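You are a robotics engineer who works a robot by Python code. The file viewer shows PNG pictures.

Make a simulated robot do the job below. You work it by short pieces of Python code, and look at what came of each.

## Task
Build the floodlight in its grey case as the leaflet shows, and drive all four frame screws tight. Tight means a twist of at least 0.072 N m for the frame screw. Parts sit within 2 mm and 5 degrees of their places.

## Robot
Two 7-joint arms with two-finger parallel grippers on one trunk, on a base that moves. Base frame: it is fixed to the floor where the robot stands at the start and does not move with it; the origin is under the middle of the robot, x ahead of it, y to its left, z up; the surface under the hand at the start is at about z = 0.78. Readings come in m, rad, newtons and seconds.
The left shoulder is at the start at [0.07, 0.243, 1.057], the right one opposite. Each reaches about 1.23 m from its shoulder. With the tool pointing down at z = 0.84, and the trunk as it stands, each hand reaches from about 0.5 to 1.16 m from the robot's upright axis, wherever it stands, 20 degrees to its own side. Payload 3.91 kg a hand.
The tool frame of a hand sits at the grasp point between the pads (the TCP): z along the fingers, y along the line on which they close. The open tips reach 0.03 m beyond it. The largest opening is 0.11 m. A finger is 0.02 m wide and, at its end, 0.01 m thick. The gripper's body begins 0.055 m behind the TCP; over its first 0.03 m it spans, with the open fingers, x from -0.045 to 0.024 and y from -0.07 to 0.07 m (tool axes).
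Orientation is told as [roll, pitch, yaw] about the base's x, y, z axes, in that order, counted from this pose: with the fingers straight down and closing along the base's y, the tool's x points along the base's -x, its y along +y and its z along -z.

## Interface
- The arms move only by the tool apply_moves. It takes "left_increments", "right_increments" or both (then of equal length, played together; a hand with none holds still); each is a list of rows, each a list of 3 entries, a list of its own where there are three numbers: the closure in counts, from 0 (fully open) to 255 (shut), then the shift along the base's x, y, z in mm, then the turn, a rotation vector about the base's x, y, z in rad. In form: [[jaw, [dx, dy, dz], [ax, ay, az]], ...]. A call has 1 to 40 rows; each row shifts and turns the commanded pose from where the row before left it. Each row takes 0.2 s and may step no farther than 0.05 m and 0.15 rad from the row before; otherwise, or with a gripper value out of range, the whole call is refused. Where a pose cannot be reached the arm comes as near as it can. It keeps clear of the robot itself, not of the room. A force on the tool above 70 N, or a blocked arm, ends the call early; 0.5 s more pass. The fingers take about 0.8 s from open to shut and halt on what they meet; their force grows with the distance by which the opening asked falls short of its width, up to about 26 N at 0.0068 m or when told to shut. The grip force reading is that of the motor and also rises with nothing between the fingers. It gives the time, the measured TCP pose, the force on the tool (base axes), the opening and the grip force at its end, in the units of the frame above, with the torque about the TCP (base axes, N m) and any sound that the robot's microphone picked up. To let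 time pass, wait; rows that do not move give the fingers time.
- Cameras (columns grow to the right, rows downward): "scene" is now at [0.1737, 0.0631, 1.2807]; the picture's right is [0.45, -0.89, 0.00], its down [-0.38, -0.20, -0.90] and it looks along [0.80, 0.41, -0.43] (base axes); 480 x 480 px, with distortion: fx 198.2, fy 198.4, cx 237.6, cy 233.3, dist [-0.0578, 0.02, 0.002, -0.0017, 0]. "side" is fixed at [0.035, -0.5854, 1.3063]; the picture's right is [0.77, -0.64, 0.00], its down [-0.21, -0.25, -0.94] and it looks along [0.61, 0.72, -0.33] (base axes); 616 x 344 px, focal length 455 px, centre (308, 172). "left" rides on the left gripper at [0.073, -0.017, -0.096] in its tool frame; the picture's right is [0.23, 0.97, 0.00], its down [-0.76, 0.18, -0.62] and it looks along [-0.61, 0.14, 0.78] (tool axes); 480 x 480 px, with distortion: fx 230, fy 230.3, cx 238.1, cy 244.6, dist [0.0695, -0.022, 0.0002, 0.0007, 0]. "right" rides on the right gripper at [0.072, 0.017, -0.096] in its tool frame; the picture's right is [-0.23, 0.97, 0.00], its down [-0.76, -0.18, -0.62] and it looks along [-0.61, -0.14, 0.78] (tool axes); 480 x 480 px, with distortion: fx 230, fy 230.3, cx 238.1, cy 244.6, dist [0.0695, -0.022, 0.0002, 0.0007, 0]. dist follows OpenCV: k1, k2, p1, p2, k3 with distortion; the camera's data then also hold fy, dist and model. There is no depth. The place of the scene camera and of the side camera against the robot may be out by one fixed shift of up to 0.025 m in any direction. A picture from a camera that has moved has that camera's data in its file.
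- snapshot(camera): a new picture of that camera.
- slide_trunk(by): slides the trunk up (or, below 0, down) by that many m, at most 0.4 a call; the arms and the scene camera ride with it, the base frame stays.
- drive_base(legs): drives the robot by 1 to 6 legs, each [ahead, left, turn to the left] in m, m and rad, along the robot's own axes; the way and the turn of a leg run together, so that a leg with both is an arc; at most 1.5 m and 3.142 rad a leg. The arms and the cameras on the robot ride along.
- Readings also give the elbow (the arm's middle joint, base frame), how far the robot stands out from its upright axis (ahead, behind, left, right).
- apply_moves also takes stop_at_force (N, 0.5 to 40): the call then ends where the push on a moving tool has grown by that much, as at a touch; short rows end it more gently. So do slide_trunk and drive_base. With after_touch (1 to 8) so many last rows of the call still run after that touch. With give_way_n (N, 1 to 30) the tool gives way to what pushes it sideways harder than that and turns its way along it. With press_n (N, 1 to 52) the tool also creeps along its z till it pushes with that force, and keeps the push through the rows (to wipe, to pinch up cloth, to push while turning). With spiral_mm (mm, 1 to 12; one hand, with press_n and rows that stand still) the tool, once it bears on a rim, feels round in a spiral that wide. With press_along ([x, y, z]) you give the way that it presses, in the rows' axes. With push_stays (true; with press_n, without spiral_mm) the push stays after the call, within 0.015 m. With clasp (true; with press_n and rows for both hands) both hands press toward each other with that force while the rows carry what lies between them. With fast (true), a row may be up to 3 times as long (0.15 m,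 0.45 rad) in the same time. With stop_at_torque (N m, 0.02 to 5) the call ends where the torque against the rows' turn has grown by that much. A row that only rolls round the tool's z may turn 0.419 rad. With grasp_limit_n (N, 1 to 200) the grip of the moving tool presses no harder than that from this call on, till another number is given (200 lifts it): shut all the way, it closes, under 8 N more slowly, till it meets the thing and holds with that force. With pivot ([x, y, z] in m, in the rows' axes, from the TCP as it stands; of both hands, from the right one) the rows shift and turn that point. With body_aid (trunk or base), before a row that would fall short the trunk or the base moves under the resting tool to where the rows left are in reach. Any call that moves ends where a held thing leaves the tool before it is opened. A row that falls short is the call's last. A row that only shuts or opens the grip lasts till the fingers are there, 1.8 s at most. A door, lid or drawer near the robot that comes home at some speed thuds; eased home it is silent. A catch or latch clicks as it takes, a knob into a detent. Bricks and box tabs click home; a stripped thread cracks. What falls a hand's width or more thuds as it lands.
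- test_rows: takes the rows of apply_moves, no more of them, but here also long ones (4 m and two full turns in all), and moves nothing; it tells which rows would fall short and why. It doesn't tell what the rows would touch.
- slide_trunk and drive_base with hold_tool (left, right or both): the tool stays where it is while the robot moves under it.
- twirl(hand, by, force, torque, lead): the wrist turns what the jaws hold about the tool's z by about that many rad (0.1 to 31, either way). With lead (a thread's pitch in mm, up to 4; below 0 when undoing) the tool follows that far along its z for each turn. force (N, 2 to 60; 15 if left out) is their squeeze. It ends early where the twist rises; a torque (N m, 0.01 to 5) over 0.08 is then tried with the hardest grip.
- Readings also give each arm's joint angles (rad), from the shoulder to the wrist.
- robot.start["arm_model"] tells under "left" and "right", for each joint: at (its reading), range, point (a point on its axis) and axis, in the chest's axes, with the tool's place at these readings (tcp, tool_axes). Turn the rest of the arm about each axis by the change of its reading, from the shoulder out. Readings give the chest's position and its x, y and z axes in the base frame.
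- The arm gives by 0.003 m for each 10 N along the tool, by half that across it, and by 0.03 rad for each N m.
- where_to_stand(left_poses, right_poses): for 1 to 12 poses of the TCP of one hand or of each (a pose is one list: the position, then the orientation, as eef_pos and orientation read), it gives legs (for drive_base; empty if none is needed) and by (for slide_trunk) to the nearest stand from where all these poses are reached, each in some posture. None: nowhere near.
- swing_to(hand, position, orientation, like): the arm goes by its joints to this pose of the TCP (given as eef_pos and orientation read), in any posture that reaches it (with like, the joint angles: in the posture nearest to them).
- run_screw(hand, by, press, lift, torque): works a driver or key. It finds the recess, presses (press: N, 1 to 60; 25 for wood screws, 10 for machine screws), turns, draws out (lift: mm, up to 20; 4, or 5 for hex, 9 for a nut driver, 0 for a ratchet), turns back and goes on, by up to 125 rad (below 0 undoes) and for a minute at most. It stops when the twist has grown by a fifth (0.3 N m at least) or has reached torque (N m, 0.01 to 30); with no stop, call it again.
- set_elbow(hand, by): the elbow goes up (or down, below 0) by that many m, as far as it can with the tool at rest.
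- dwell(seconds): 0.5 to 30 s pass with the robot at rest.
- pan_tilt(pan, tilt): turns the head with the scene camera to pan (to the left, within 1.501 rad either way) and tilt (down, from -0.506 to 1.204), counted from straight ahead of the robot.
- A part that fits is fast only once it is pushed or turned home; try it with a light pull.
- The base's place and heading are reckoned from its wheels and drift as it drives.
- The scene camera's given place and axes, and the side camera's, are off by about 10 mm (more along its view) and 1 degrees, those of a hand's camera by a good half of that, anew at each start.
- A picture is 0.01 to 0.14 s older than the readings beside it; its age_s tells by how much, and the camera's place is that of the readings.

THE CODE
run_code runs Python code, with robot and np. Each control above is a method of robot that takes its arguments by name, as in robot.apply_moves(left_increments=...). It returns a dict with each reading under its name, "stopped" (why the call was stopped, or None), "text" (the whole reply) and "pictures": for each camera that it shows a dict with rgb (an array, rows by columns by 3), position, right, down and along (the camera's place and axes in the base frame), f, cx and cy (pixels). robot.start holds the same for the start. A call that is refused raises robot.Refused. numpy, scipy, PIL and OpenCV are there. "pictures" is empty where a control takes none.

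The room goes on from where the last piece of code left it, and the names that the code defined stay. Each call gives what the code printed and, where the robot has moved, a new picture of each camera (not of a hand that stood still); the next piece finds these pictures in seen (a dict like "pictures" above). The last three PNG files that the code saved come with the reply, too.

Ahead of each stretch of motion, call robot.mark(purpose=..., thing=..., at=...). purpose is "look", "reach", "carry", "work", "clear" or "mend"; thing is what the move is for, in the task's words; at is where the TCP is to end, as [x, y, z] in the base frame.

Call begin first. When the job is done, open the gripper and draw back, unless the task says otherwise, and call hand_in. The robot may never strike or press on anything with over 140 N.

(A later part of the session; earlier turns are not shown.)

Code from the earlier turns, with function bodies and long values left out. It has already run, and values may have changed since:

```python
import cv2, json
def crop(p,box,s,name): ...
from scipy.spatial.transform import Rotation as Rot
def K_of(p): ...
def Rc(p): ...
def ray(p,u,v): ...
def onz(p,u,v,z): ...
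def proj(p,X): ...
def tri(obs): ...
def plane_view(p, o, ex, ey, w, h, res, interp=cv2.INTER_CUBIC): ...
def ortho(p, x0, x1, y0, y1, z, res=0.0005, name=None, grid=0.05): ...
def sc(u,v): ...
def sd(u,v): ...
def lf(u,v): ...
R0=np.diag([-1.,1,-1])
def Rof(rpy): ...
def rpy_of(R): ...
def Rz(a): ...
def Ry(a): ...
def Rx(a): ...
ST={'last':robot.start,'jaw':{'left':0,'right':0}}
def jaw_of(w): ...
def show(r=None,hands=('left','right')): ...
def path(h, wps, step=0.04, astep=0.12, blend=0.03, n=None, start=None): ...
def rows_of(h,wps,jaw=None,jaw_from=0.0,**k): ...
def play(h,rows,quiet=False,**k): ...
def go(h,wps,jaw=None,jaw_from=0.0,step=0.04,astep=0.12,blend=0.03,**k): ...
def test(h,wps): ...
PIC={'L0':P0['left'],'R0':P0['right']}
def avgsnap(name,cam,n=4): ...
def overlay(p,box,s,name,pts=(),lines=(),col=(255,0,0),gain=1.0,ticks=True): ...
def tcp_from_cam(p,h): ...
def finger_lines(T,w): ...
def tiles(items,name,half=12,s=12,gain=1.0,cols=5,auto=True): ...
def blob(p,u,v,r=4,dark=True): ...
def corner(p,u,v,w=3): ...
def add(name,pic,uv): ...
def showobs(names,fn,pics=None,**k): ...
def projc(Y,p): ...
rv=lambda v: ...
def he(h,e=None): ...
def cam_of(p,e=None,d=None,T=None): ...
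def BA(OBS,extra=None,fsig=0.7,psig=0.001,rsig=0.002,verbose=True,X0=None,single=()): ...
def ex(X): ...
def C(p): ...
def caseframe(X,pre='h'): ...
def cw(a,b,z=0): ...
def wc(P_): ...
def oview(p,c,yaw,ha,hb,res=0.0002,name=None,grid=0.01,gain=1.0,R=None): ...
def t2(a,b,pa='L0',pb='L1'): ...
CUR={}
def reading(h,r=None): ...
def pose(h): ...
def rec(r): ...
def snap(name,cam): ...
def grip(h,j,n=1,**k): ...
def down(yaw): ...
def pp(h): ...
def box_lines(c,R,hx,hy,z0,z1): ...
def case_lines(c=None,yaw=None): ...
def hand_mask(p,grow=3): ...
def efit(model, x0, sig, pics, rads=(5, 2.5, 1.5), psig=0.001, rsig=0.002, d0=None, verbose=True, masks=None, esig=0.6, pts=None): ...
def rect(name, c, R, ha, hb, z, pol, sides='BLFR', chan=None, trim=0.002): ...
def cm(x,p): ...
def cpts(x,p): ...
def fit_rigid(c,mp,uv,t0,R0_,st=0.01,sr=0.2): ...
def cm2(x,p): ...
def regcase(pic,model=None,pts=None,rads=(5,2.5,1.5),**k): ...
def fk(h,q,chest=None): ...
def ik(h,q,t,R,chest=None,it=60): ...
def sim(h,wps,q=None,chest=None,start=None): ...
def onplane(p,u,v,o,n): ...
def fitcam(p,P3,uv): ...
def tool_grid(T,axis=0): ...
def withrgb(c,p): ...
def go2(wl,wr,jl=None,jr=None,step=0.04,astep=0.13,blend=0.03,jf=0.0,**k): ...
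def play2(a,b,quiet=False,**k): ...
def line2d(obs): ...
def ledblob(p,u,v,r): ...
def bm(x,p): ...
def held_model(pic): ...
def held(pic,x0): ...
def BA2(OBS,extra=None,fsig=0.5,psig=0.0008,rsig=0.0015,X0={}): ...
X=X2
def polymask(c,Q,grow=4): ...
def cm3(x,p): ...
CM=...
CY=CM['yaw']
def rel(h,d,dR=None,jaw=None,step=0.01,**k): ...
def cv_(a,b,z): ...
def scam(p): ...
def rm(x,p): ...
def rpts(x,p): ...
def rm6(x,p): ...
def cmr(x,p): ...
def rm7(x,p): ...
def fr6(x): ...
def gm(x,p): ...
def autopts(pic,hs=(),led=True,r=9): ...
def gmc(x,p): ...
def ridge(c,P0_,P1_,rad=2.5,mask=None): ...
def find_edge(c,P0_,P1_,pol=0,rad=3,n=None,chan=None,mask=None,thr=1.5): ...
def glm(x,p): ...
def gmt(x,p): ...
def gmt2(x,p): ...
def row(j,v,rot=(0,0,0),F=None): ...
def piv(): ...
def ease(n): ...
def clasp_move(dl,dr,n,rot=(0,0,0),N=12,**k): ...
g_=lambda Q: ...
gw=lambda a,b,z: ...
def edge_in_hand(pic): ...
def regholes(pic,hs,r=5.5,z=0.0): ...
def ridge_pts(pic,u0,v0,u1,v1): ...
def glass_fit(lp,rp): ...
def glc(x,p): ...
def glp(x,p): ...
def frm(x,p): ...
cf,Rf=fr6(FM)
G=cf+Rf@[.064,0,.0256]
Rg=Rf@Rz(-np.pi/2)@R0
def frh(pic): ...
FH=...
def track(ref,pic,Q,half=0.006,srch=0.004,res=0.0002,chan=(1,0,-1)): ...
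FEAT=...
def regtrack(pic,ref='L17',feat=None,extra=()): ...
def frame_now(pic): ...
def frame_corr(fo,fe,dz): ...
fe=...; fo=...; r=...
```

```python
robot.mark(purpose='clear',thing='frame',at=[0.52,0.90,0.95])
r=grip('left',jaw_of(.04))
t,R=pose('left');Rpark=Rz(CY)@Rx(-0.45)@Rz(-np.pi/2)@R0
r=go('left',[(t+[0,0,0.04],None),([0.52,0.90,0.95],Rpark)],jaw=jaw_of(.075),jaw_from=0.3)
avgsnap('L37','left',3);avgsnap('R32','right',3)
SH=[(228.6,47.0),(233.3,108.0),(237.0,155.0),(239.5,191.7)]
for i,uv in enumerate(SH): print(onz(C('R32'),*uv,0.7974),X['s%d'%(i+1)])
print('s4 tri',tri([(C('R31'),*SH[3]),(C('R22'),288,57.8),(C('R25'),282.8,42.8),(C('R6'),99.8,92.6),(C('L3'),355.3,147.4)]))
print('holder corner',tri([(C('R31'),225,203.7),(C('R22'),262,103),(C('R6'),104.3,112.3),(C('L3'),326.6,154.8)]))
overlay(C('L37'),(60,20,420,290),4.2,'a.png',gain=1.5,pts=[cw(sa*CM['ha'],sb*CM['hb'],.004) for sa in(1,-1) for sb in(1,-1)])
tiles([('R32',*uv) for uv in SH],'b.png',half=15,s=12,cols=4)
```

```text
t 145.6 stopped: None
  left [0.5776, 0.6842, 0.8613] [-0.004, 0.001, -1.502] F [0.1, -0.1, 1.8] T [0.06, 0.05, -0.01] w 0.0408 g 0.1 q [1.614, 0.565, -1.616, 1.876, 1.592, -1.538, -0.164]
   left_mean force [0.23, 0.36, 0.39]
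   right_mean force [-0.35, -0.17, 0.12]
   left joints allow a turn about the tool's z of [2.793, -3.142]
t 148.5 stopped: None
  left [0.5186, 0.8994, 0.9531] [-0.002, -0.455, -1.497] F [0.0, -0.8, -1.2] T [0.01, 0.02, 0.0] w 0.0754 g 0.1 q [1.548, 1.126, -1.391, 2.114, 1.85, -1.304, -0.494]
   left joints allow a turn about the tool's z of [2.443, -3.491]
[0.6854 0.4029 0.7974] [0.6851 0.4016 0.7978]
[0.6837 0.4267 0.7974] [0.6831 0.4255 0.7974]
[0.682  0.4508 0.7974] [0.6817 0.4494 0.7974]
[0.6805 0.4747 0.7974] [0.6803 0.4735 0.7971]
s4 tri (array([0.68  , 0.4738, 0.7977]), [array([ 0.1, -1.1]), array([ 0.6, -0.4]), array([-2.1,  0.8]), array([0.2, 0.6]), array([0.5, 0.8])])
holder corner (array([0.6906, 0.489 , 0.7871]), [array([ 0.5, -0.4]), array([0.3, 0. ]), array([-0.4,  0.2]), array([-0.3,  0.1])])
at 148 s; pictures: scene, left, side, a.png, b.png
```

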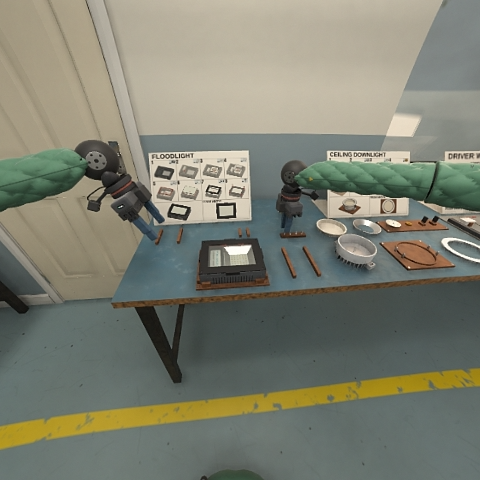

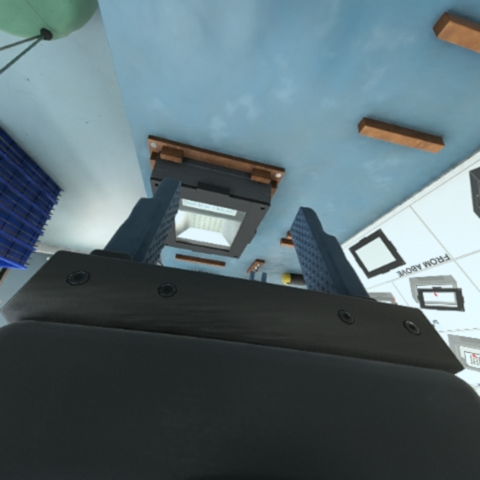

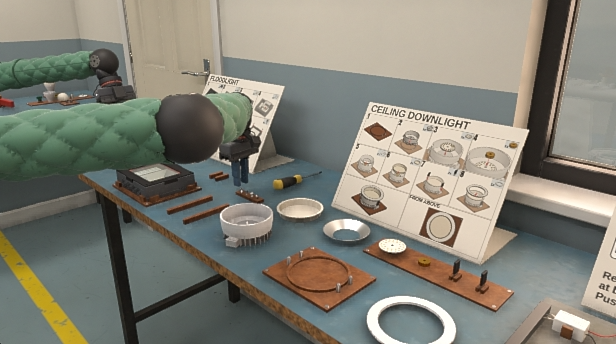

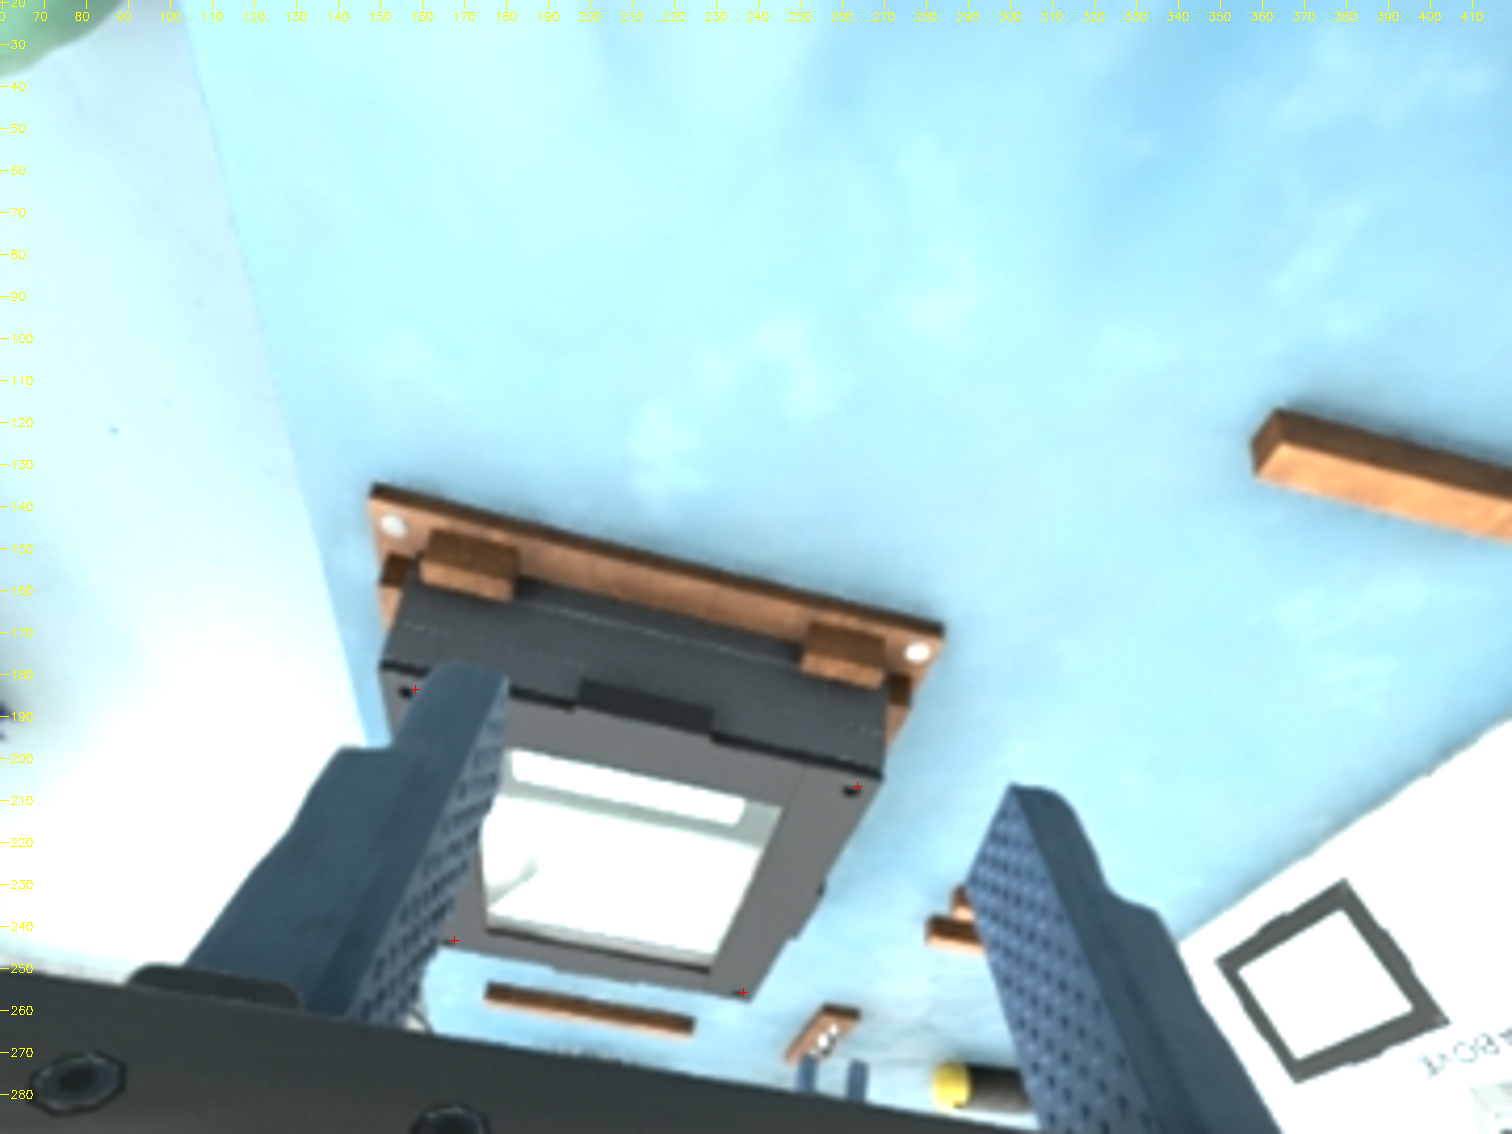

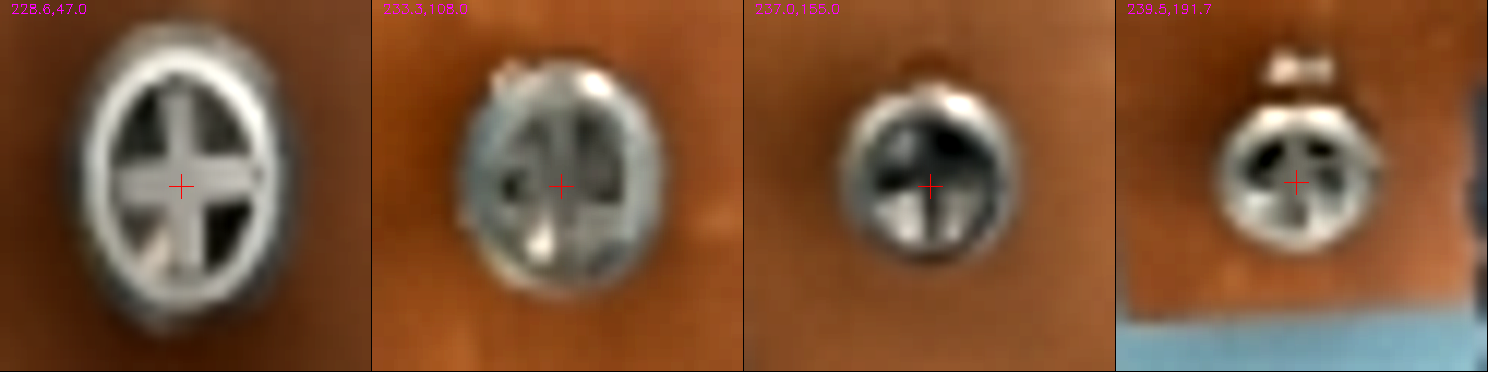

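```python
print(ST)
pp('left');pp('right')
print(list(PIC.keys()))
from PIL import Image
for cam in ['scene','right','left']:
    r=robot.snapshot(camera=cam)
    p=r['pictures'][cam]
    Image.fromarray(p['rgb']).resize((960,960),Image.LANCZOS).save(f'/tmp/cur_{cam}.png')
```

```text
{'last': {'stopped': None, 'text': "time: 148.5\nleft_eef_pos: [0.5186, 0.8994, 0.9531]\nleft_orientation: [-0.002, -0.455, -1.497]\nleft_ft_force: [0.0, -0.8, -1.2]\nleft_ft_torque: [0.01, 0.02, 0.0]\nleft_width: 0.0754\nleft_grasp_force: 0.1\nleft_joint angles: [1.548, 1.126, -1.391, 2.114, 1.85, -1.304, -0.494]\nleft_elbow: [0.2127, 1.3836, 1.0578]\nright_eef_pos: [0.6801, 0.4741, 0.8429]\nright_orientation: [0.003, -0.002, 1.79]\nright_ft_force: [0.2, 0.0, -0.1]\nright_ft_torque: [-0.03, -0.02, -0.01]\nright_width: 0.0196\nright_grasp_force: 0.2\nright_joint angles: [1.717, 0.702, -1.803, 1.676, -1.48, 1.417, 2.278]\nright_elbow: [0.3434, 0.1008, 1.1102]\nleft joints allow a turn about the tool's z of: [2.443, -3.491]\ntrunk travel left (down, up): [-0.502, 0.438]\nrobot x, y, heading: [-0.1423, 0.6814, -0.024]\nstands out: [0.889, 0.27, 0.803, 0.654]\nchest position: [-0.1338, 0.6787, 1.0545]\nchest axes: [[0.9996, -0.028, -0.0095], [0.028, 0.9996, -0.0011], [0.0096, 0.0009, 1.0]]\nhead pan, tilt: [-0.002, 0.602]", 'time': 148.5, 'left_eef_pos': [0.5186, 0.8994, 0.9531], 'left_orientation': [-0.002, -0.455, -1.497], 'left_ft_force': [0.0, -0.8, -1.2], 'left_ft_torque': [0.01, 0.02, 0.0], 'left_width': 0.0754, 'left_grasp_force': 0.1, 'left_joint angles': [1.548, 1.126, -1.391, 2.114, 1.85, -1.304, -0.494], 'left_elbow': [0.2127, 1.3836, 1.0578], 'right_eef_pos': [0.6801, 0.4741, 0.8429], 'right_orientation': [0.003, -0.002, 1.79], 'right_ft_force': [0.2, 0.0, -0.1], 'right_ft_torque':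 [-0.03, -0.02, -0.01], 'right_width': 0.0196, 'right_grasp_force': 0.2, 'right_joint angles': [1.717, 0.702, -1.803, 1.676, -1.48, 1.417, 2.278], 'right_elbow': [0.3434, 0.1008, 1.1102], 'trunk travel left (down, up)': [-0.502, 0.438], 'robot x, y, heading': [-0.1423, 0.6814, -0.024], 'stands out': [0.889, 0.27, 0.803, 0.654], 'chest position': [-0.1338, 0.6787, 1.0545], 'chest axes': [[0.9996, -0.028, -0.0095], [0.028, 0.9996, -0.0011], [0.0096, 0.0009, 1.0]], 'head pan, tilt': [-0.002, 0.602], 'pictures': {}, 'arm_model': {'left': {'at': [-1.13935, 1.35595, 1.65649, 2.23873, 1.82352, -2.01778, 0.50597], 'range': [[-1.15192, 2.96706], [-0.40143, 2.56563], [-2.56563, 2.56563], [0.03491, 2.51327], [-2.86234, 2.86234], [-2.00713, 2.00713], [-3.00197, 3.00197]], 'point': [[0.0625, 0.1518, 0.0018], [0.0624, 0.2384, 0.0021], [0.0311, 0.397, -0.012], [-0.0106, 0.7748, -0.0266], [0.1283, 0.7378, 0.0525], [0.3941, 0.5884, 0.2017], [0.3948, 0.5887, 0.1467]], 'axis': [[0.0, -1.0, -0.0039], [0.4247, 0.0035, -0.9053], [0.193, -0.9774, 0.0867], [0.4988, 0.0216, -0.8664], [-0.7829, 0.4401, -0.4397], [-0.4848, -0.8745, -0.0123], [-0.0132, -0.0067, 0.9999]], 'slides': [False, False, False, False, False, False, False], 'tcp': [0.3966, 0.5897, 0.0118], 'tool_axes': [[-0.9999, 0.0002, -0.0132], [0.0001, 1.0, 0.0067], [0.0132, 0.0067, -0.9999]]}, 'right': {'at': [1.64899, 0.38275, -1.16134, 1.62577, -1.47096, 1.99893, -1.86279], 'range': [[-1.15192, 2.96706], [-0.40143, 2.56563], [-2.56563, 2.56563], [0.03491, 2.51327], [-2.86234, 2.86234], [-2.00713, 2.00713], [-3.00197, 3.00197]], 'point': [[0.0625, -0.16, 0.0006], [0.0625, -0.2466, 0.0002], [0.2124, -0.3072, 0.0128], [0.5737, -0.4172, 0.0582], [0.6495, -0.2906, 0.1297], [0.7365, 0.0042, 0.2737], [0.7372, 0.0046, 0.2187]], 'axis': [[0.0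, -1.0, -0.0039], [0.0853, 0.0039, -0.9964], [0.9242, -0.3738, 0.0776], [-0.2264, -0.3728, 0.8999], [0.2562, 0.8685, 0.4243], [-0.9576, 0.2879, -0.011], [0.0134, 0.0065, -0.9999]], 'slides': [False, False, False, False, False, False, False], 'tcp': [0.739, 0.0055, 0.0837], 'tool_axes': [[-0.9999, 0.0, -0.0134], [0.0, 1.0, 0.0065], [0.0134, 0.0065, -0.9999]]}}, "left joints allow a turn about the tool's z of": [2.443, -3.491]}, 'jaw': {'left': 81, 'right': 209}}
  cam-TCP left [0.5174 0.8988 0.9519] [-0.0024 -0.4553 -1.4982]
  cam-TCP right [0.6802 0.4745 0.8419] [ 0.0011 -0.      1.7906]
['L0', 'R0', 'L1', 'L2', 'L3', 'L4', 'L5', 'L6', 'L7', 'R1', 'L8', 'R2', 'R3', 'R4', 'R5', 'L9', 'L10', 'R6', 'S1', 'R7', 'L11', 'R8', 'R9', 'R10', 'R11', 'R12', 'R13', 'R14', 'R15', 'L12', 'R16', 'L13', 'L14', 'L15', 'L16', 'L17', 'R17', 'L18', 'R18', 'L19', 'R19', 'L20', 'R20', 'L21', 'R21', 'L22', 'R22', 'L23', 'R23', 'D23', 'L24', 'R24', 'L25', 'R25', 'L26', 'R26', 'L27', 'R27', 'L28', 'R28', 'L29', 'R29', 'L30', 'R30', 'L31', 'R31', 'L32', 'L33', 'L34', 'L35', 'L36', 'D', 'L37', 'R32']
at 148 s; pictures: cur_scene.png, cur_right.png, cur_left.png
```

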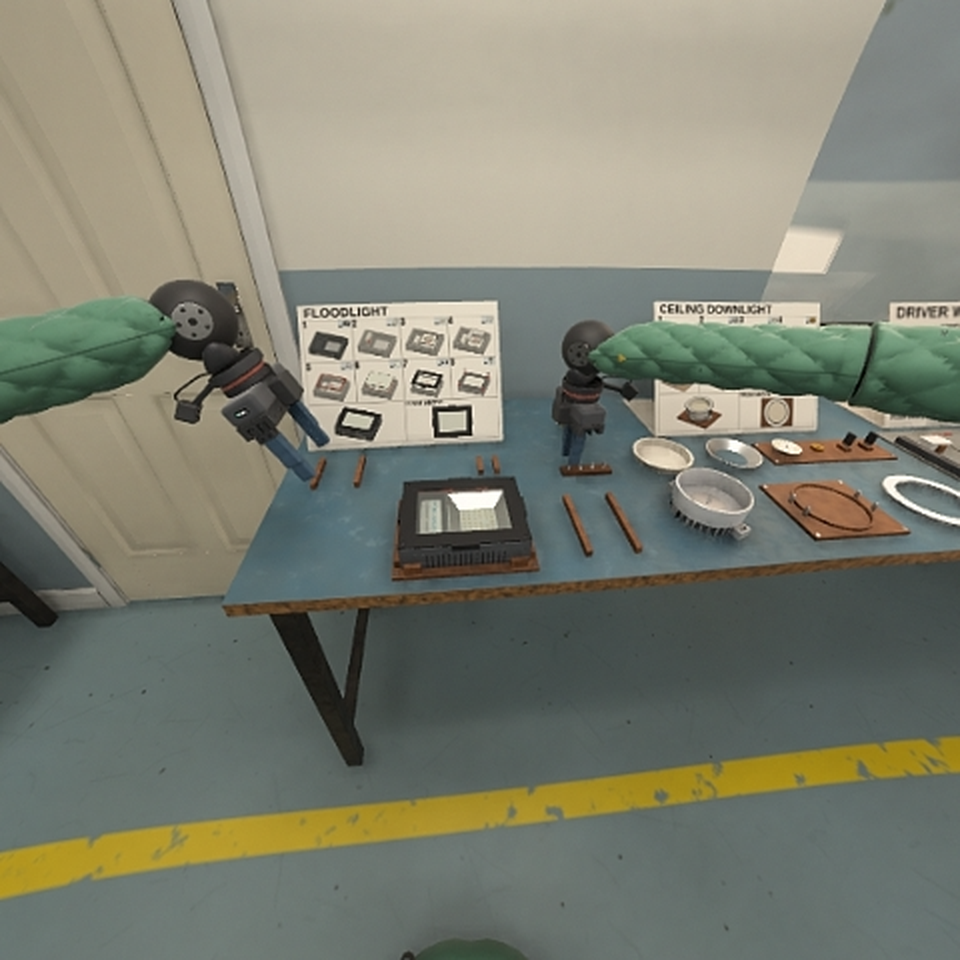

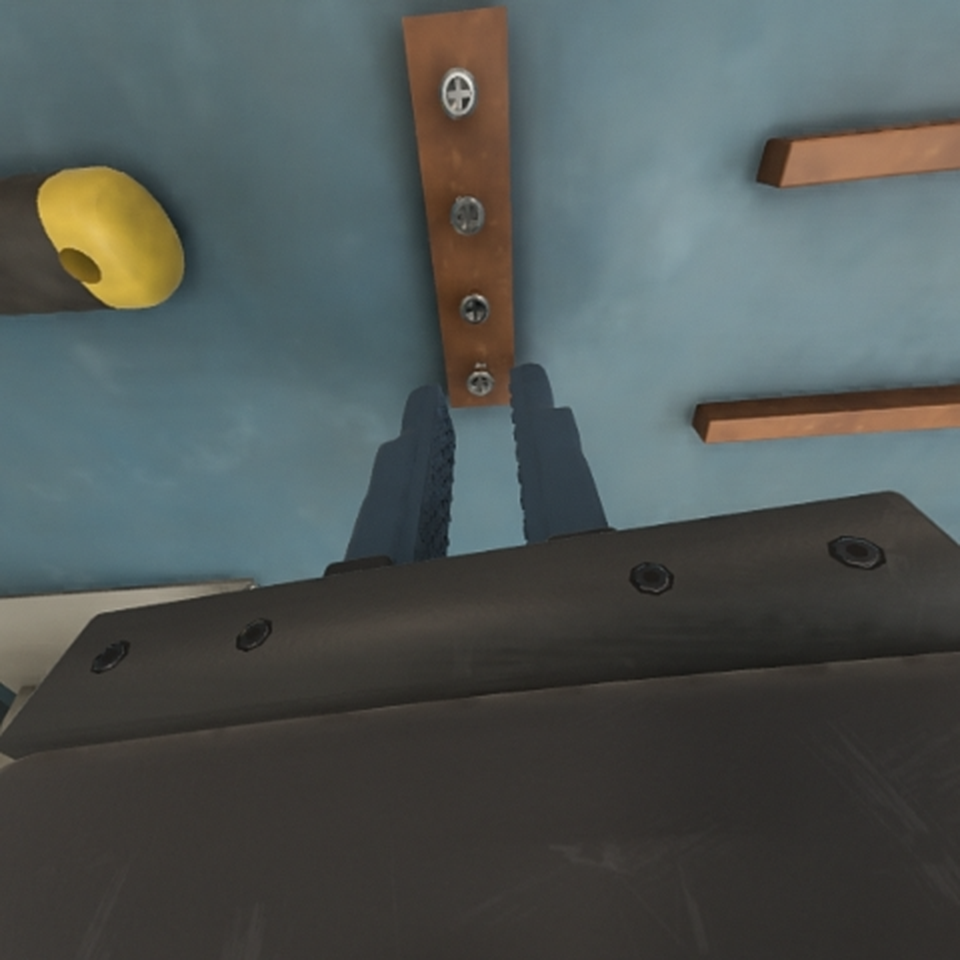

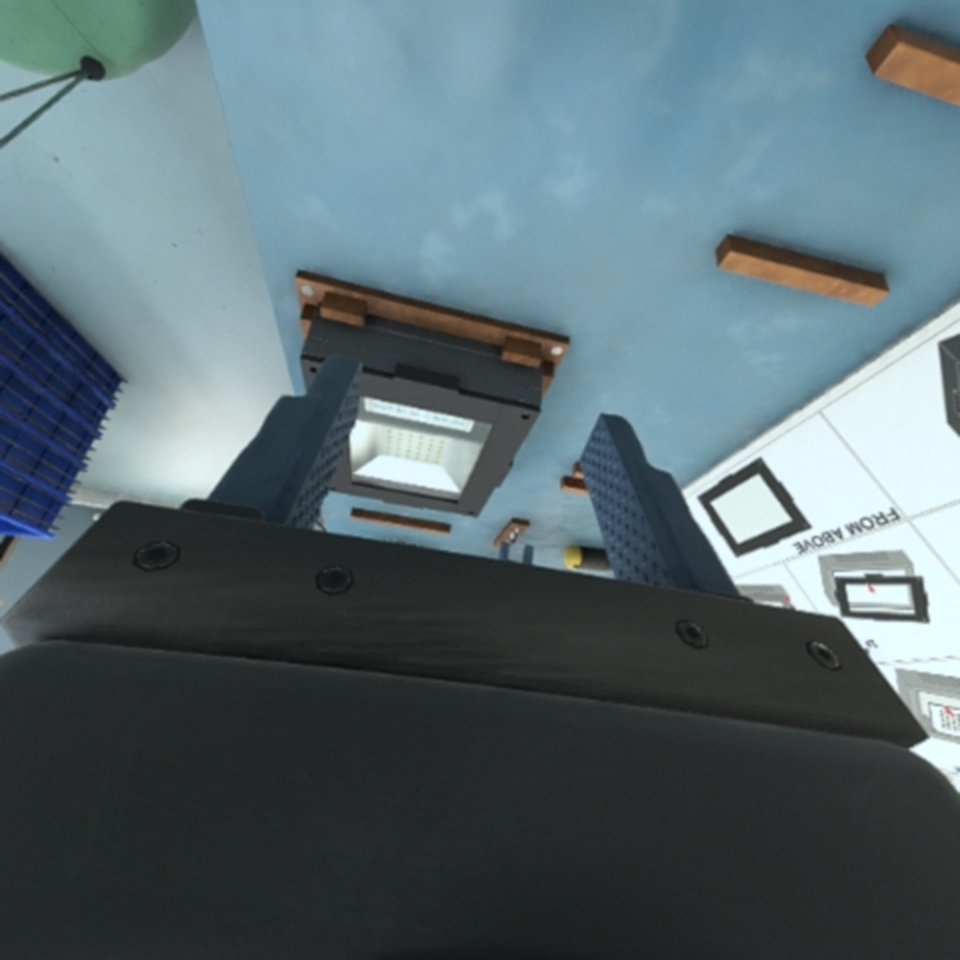

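```python
c=C('R32'); print(c['T'][0], X['s4'], X['s3'])
def circ(P,r,n=16): return [np.array(P)+r*np.array([np.cos(t),np.sin(t),0]) for t in np.linspace(0,2*np.pi,n+1)]
L=finger_lines(c['T'],0.0196)
for k in ['s1','s2','s3','s4']:
    L.append(circ(X[k],0.004))
overlay(c,(190,130,300,240),9,'/tmp/a.png',lines=L,gain=1.4)
overlay(c,(190,130,300,240),9,'/tmp/b.png',gain=1.4)
overlay(c,(190,20,300,130),9,'/tmp/c.png',lines=L,gain=1.4)
```

```text
[0.6802 0.4745 0.8419] [0.6803 0.4735 0.7971] [0.6817 0.4494 0.7974]
at 148 s; pictures: a.png, b.png, c.png
```

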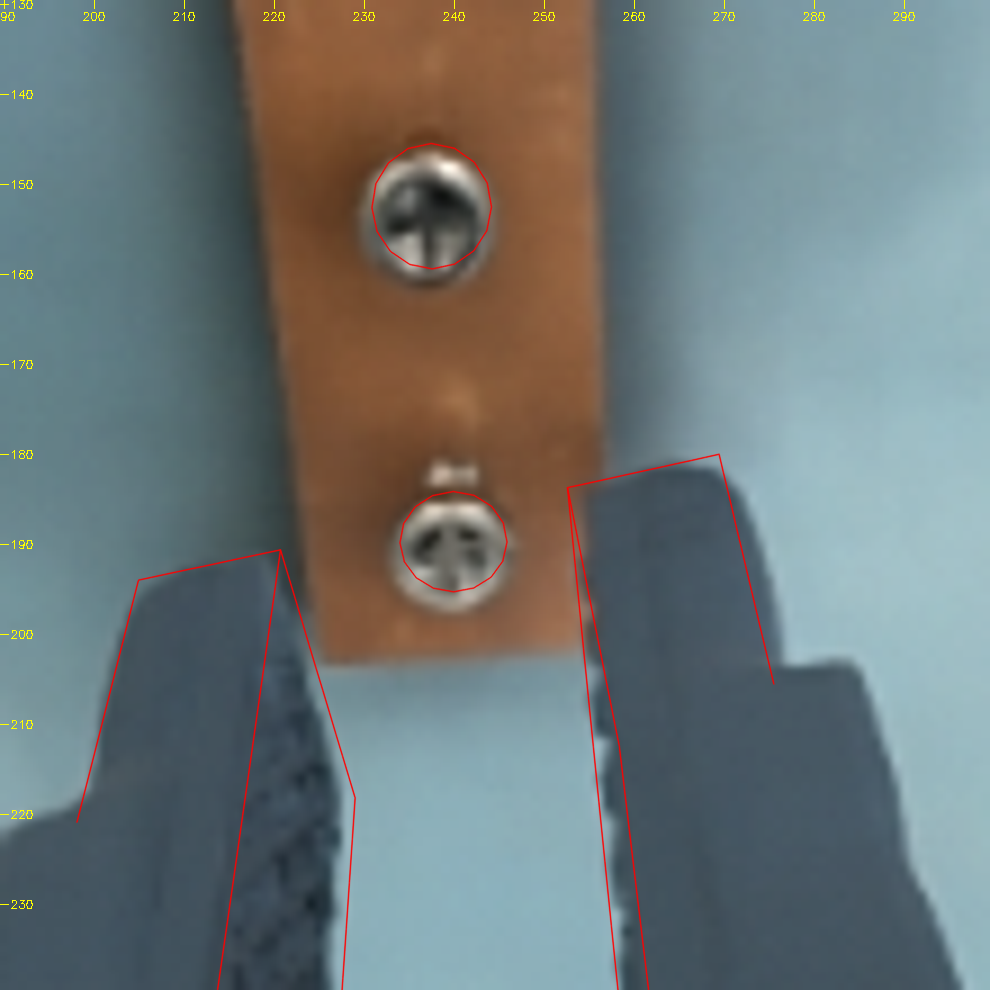

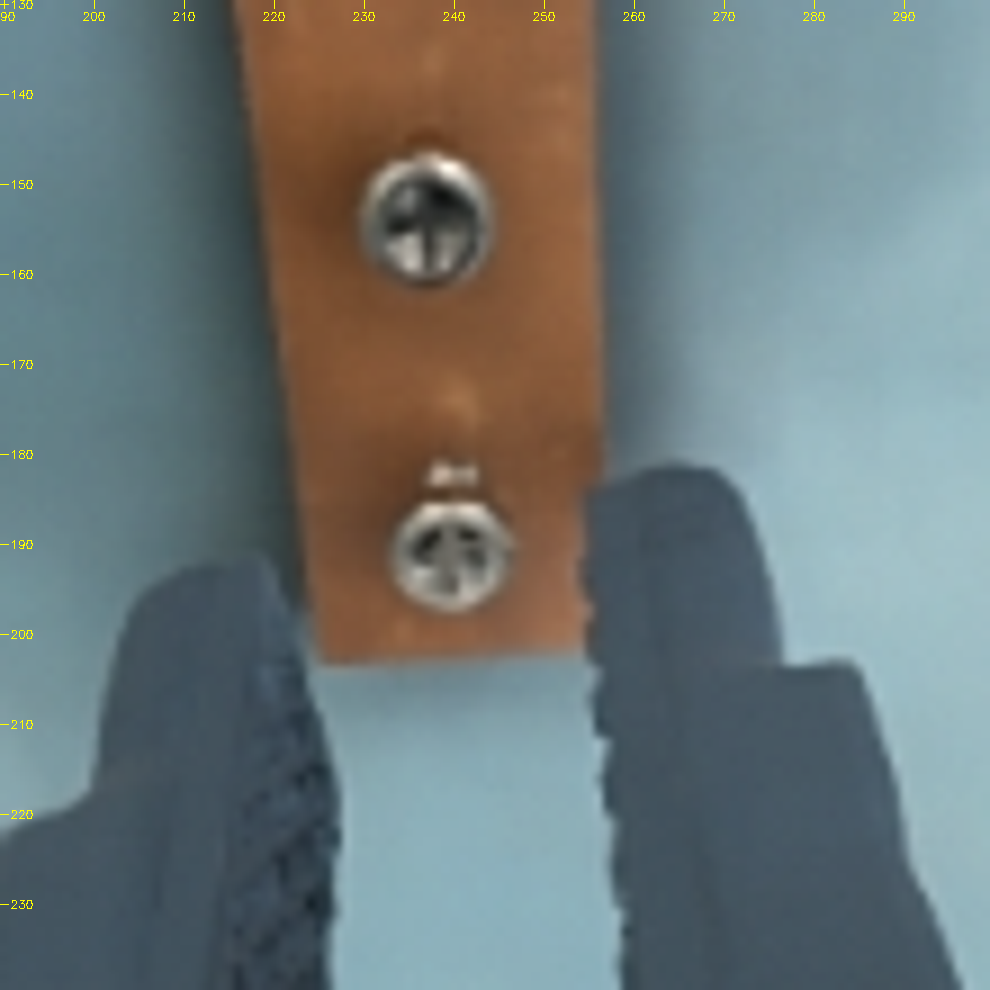

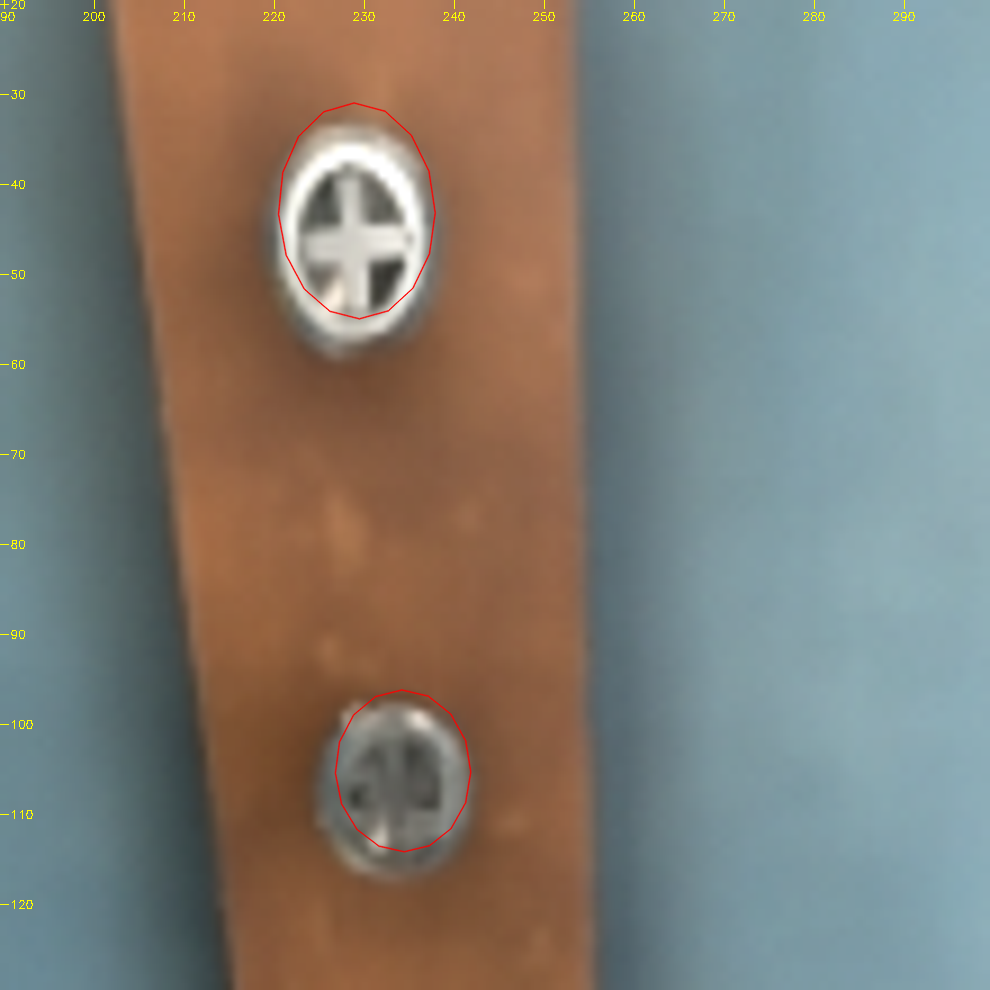

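```python
SC={'s1':(0.6854,0.4029),'s2':(0.6837,0.4267),'s3':(0.682,0.4508),'s4':(0.6805,0.4747)}
t,R=pose('right')
tg=np.array([*SC['s4'],0.8225])
robot.mark(purpose='reach',thing='frame screw',at=tg.tolist())
go('right',[(tg,down(1.79))],step=0.008)
pp('right'); avgsnap('R33','right',3)
c=C('R33')
L=finger_lines(c['T'],0.0196)+[circ([*SC[k],0.797],0.004) for k in SC]
overlay(c,(190,140,300,250),9,'/tmp/a.png',lines=L,gain=1.4)
```

```text
t 149.8 stopped: None
  right [0.6794, 0.4732, 0.8224] [0.003, -0.002, 1.79] F [0.6, 0.3, -0.6] T [0.02, 0.02, -0.01] w 0.0196 g 0.1 q [1.695, 0.7, -1.81, 1.674, -1.497, 1.398, 2.279]
   right joints allow a turn about the tool's z of [0.698, -5.236]
  cam-TCP right [0.6803 0.4735 0.8231] [0.0002 0.0004 1.7913]
at 150 s; pictures: scene, right, side, a.png
```

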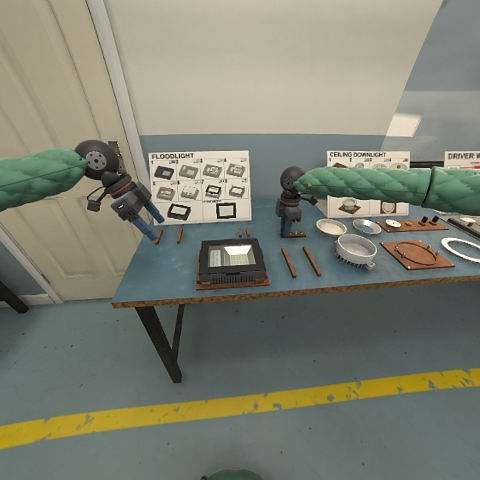

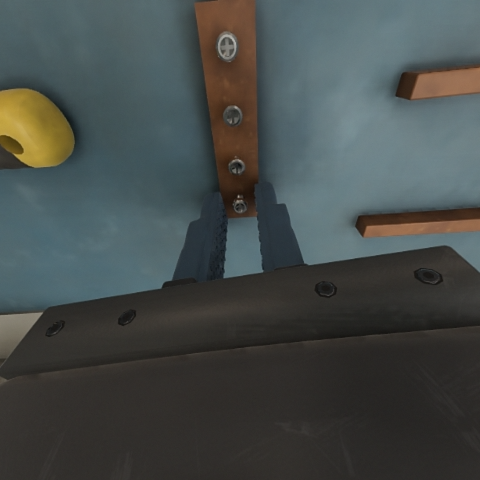

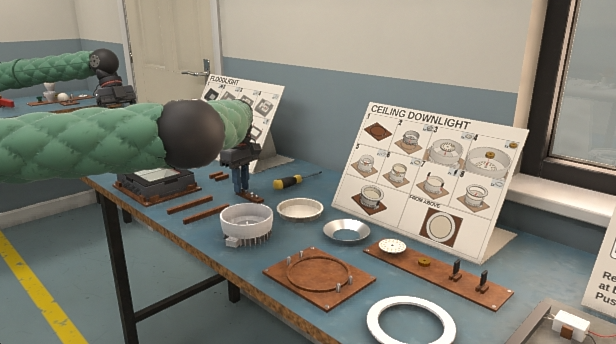

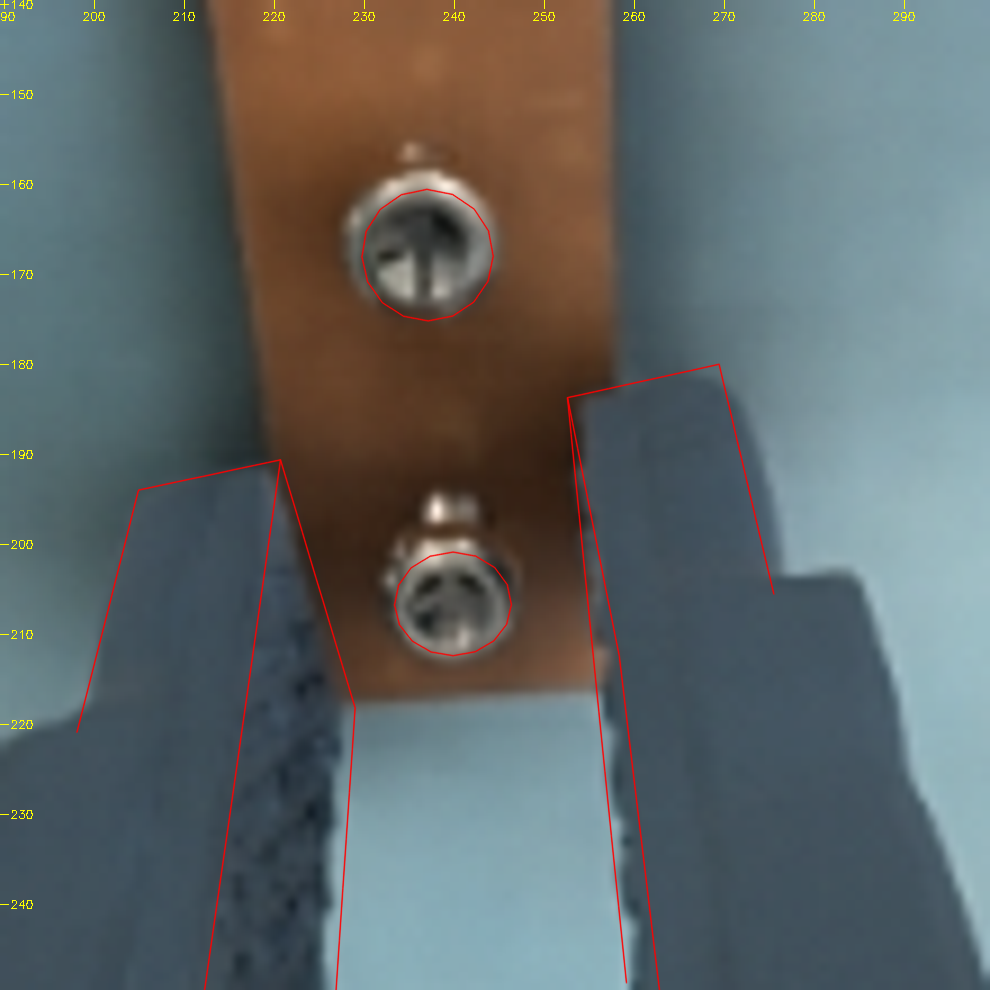

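```python
grip('right',255)
avgsnap('R34','right',3)
t,R=pose('right')
H=cw(CM['ha'],CM['hb'],0.004)
robot.mark(purpose='carry',thing='frame screw',at=(H+[0,0,0.036]).tolist())
go('right',[(t+[0,0,0.03],R)],step=0.01)
pp('right'); avgsnap('R35','right',4)
for n,fn in (('R34','a'),('R35','b')):
    c=C(n)
    overlay(c,(205,160,275,230),14,f'/tmp/{fn}.png',gain=1.4)
```

```text
t 151.0 stopped: None
  right [0.6794, 0.473, 0.8229] [0.003, 0.0, 1.79] F [-0.9, 0.8, 2.1] T [0.03, 0.01, 0.03] w 0.0081 g 25.9 q [1.695, 0.7, -1.81, 1.674, -1.497, 1.4, 2.279]
   left_mean force [0.2, -0.13, -0.16]
   right_mean force [-0.14, -0.02, -0.06]
   right joints allow a turn about the tool's z of [0.698, -5.236]
t 152.5 stopped: None
  right [0.6795, 0.4739, 0.8536] [0.003, 0.0, 1.79] F [-0.5, -0.1, -0.1] T [-0.02, -0.01, 0.0] w 0.0081 g 25.7 q [1.723, 0.703, -1.791, 1.677, -1.475, 1.435, 2.278]
   right joints allow a turn about the tool's z of [0.698, -5.236]
  cam-TCP right [0.6791 0.4733 0.8532] [0.0022 0.0009 1.7899]
at 153 s; pictures: scene, right, side, a.png, b.png
```

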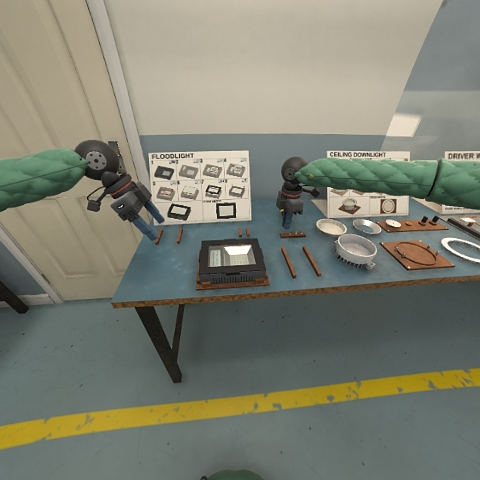

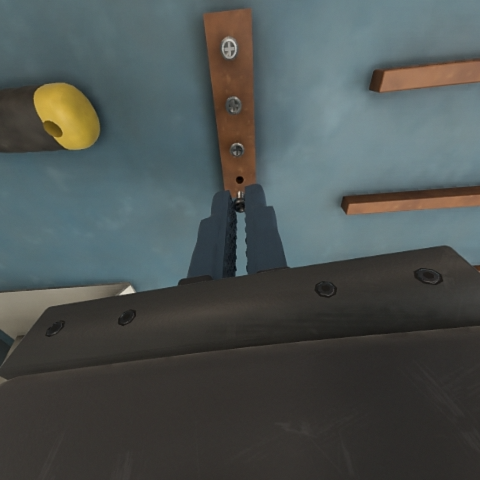

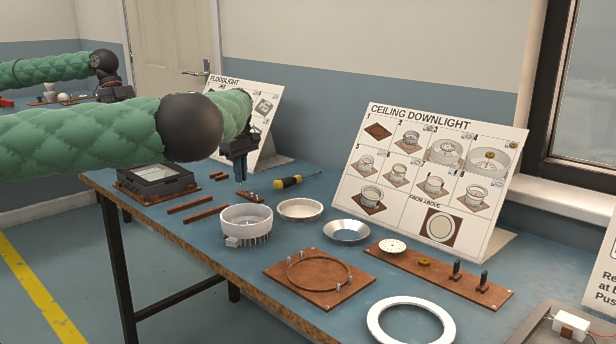

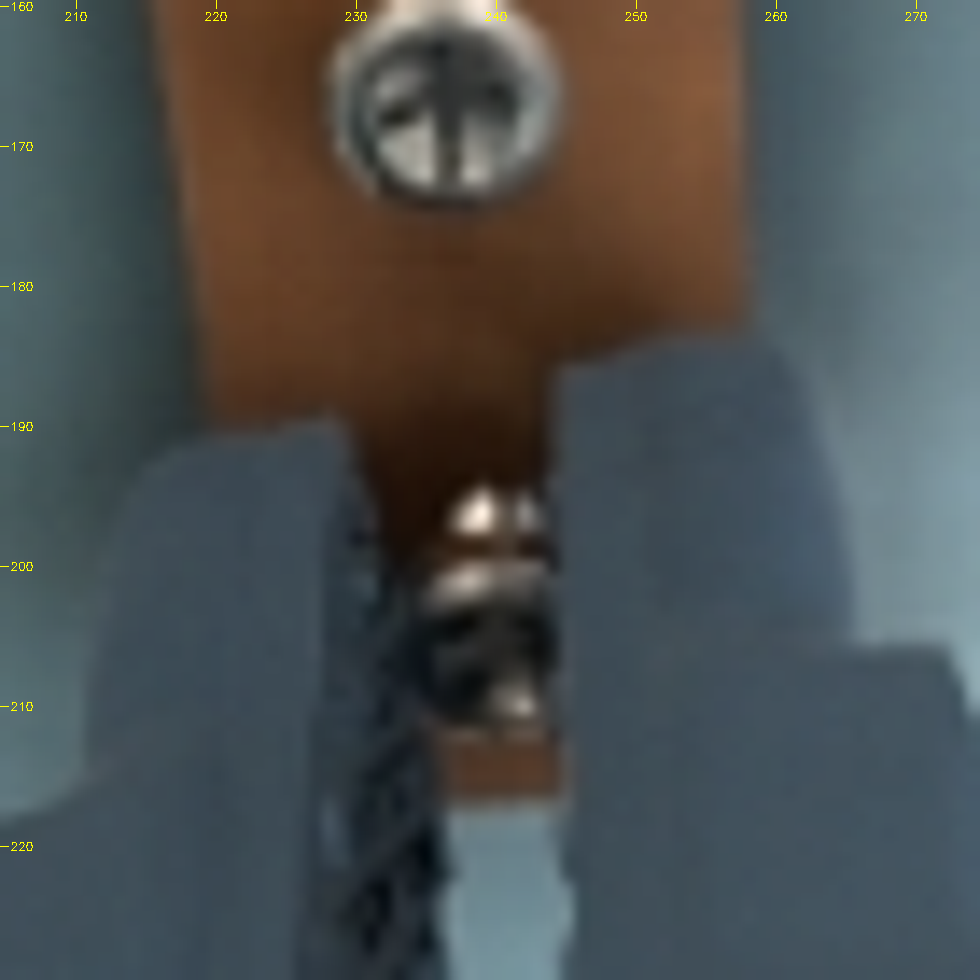

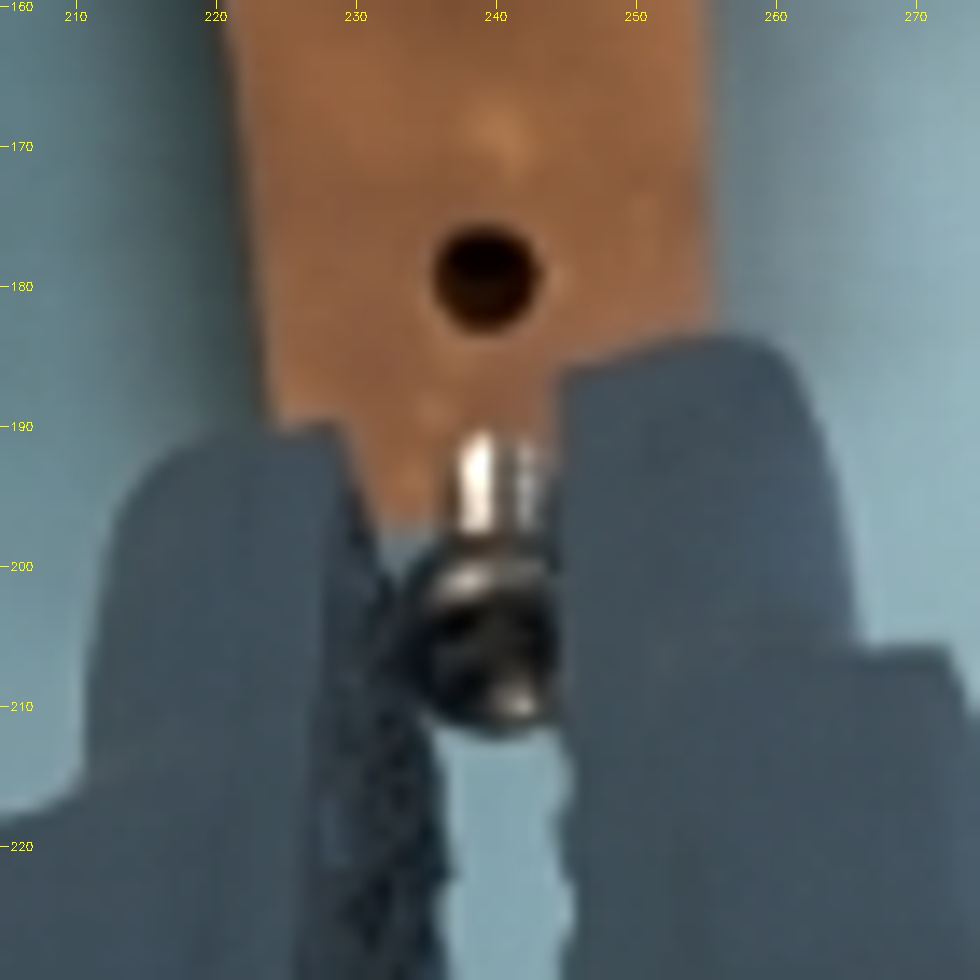

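```python
c=C('R35');T=c['T']
def tl(c,P): return (c['T'][1].T@(np.array(P)-c['T'][0]))
def tw(c,q): return c['T'][0]+c['T'][1]@np.array(q)
for z in (0.025,0.026,0.027):
    print('head',z,tl(c,onplane(c,239.8,206.3,tw(c,(0,0,z)),T[1][:,2]))*1000)
for z in (0.038,0.04,0.042,0.044):
    print('tipedge',z,tl(c,onplane(c,240,190.2,tw(c,(0,0,z)),T[1][:,2]))*1000)
uv=blob('R35',239.3,179.5,6);print(uv)
for z in (0.786,0.787,0.788): print('holder hole',onz(c,*uv,z))
for sa,sb,yw in [(1,1,2.2),(-1,1,2.27),(1,-1,2.1),(-1,-1,2.1)]:
    H=cw(sa*CM['ha'],sb*CM['hb'],0.004)
    sim('right',[(H+[0,0,0.05],down(yw))])
```

```text
head 0.025 [-0.2544 -0.2592 25.    ]
head 0.026 [-0.8038 -0.3836 26.    ]
head 0.027 [-1.3531 -0.508  27.    ]
tipedge 0.038 [ 3.9118  0.8153 38.    ]
tipedge 0.04 [ 2.978   0.6057 40.    ]
tipedge 0.042 [ 2.0441  0.3962 42.    ]
tipedge 0.044 [ 1.1103  0.1866 44.    ]
(np.float64(239.23), np.float64(179.28))
holder hole [0.6796 0.4744 0.786 ]
holder hole [0.6796 0.474  0.787 ]
holder hole [0.6796 0.4736 0.788 ]
right [0.576 0.773 0.884] q [ 1.73  0.29 -1.72  1.71 -1.44  1.45  2.31] err 0.000/0.000 elbow [0.44 0.29 1.13] wrist [0.58 0.77 1.07]
right [0.442 0.764 0.884] q [ 1.75  0.34 -1.72  2.02 -1.45  1.42  2.49] err 0.000/0.000 elbow [0.43 0.27 1.14] wrist [0.44 0.76 1.07]
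right [0.588 0.6   0.884] q [ 1.75  0.59 -1.76  1.85 -1.45  1.45  2.25] err 0.000/0.000 elbow [0.38 0.15 1.13] wrist [0.59 0.6  1.07]
right [0.455 0.59  0.884] q [ 1.78  0.68 -1.76  2.16 -1.47  1.44  2.47] err 0.000/0.000 elbow [0.35 0.11 1.14] wrist [0.45 0.59 1.07]
at 153 s; pictures: none, as the robot has not moved
```

```python
def HOLE(sa,sb,z=0.0042): return cw(sa*CM['ha'],sb*CM['hb'],z)
H=HOLE(1,1);Rg=down(1.85);TIP=np.array([-0.0006,0,0.0433])
tg=H+[0,0,0.006]-Rg@TIP
t,R=pose('right')
robot.mark(purpose='carry',thing='frame screw',at=(H-Rg@TIP-[0,0,0.005]).tolist())
go('right',[(t+[-0.015,0.04,0.045],None),(tg+[0.005,-0.02,0.022],Rg),(tg,Rg)],step=0.04,blend=0.03)
pp('right');avgsnap('R36','right',4);avgsnap('L38','left',4)
c=C('R36');overlay(c,(205,150,275,220),14,'/tmp/a.png',gain=2.0,lines=[circ(H,0.0026)])
cl=C('L38');uv=proj(cl,H)[0];print(uv)
u,v=int(uv[0]),int(uv[1])
overlay(cl,(u-30,v-20,u+30,v+40),16,'/tmp/b.png',gain=1.8,pts=[H,tw(c,TIP)])
```

```text
t 155.1 stopped: None
  right [0.5779, 0.7714, 0.8833] [-0.006, 0.003, 1.846] F [-0.1, -0.4, -0.6] T [-0.01, 0.03, 0.02] w 0.0081 g 25.7 q [1.747, 0.311, -1.735, 1.742, -1.438, 1.429, 2.679]
   right joints allow a turn about the tool's z of [0.349, -5.585]
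  cam-TCP right [0.5771 0.7722 0.882 ] [-0.0052  0.0024  1.8432]
[263.7078 206.6504]
at 155 s; pictures: scene, right, side, a.png, b.png
```

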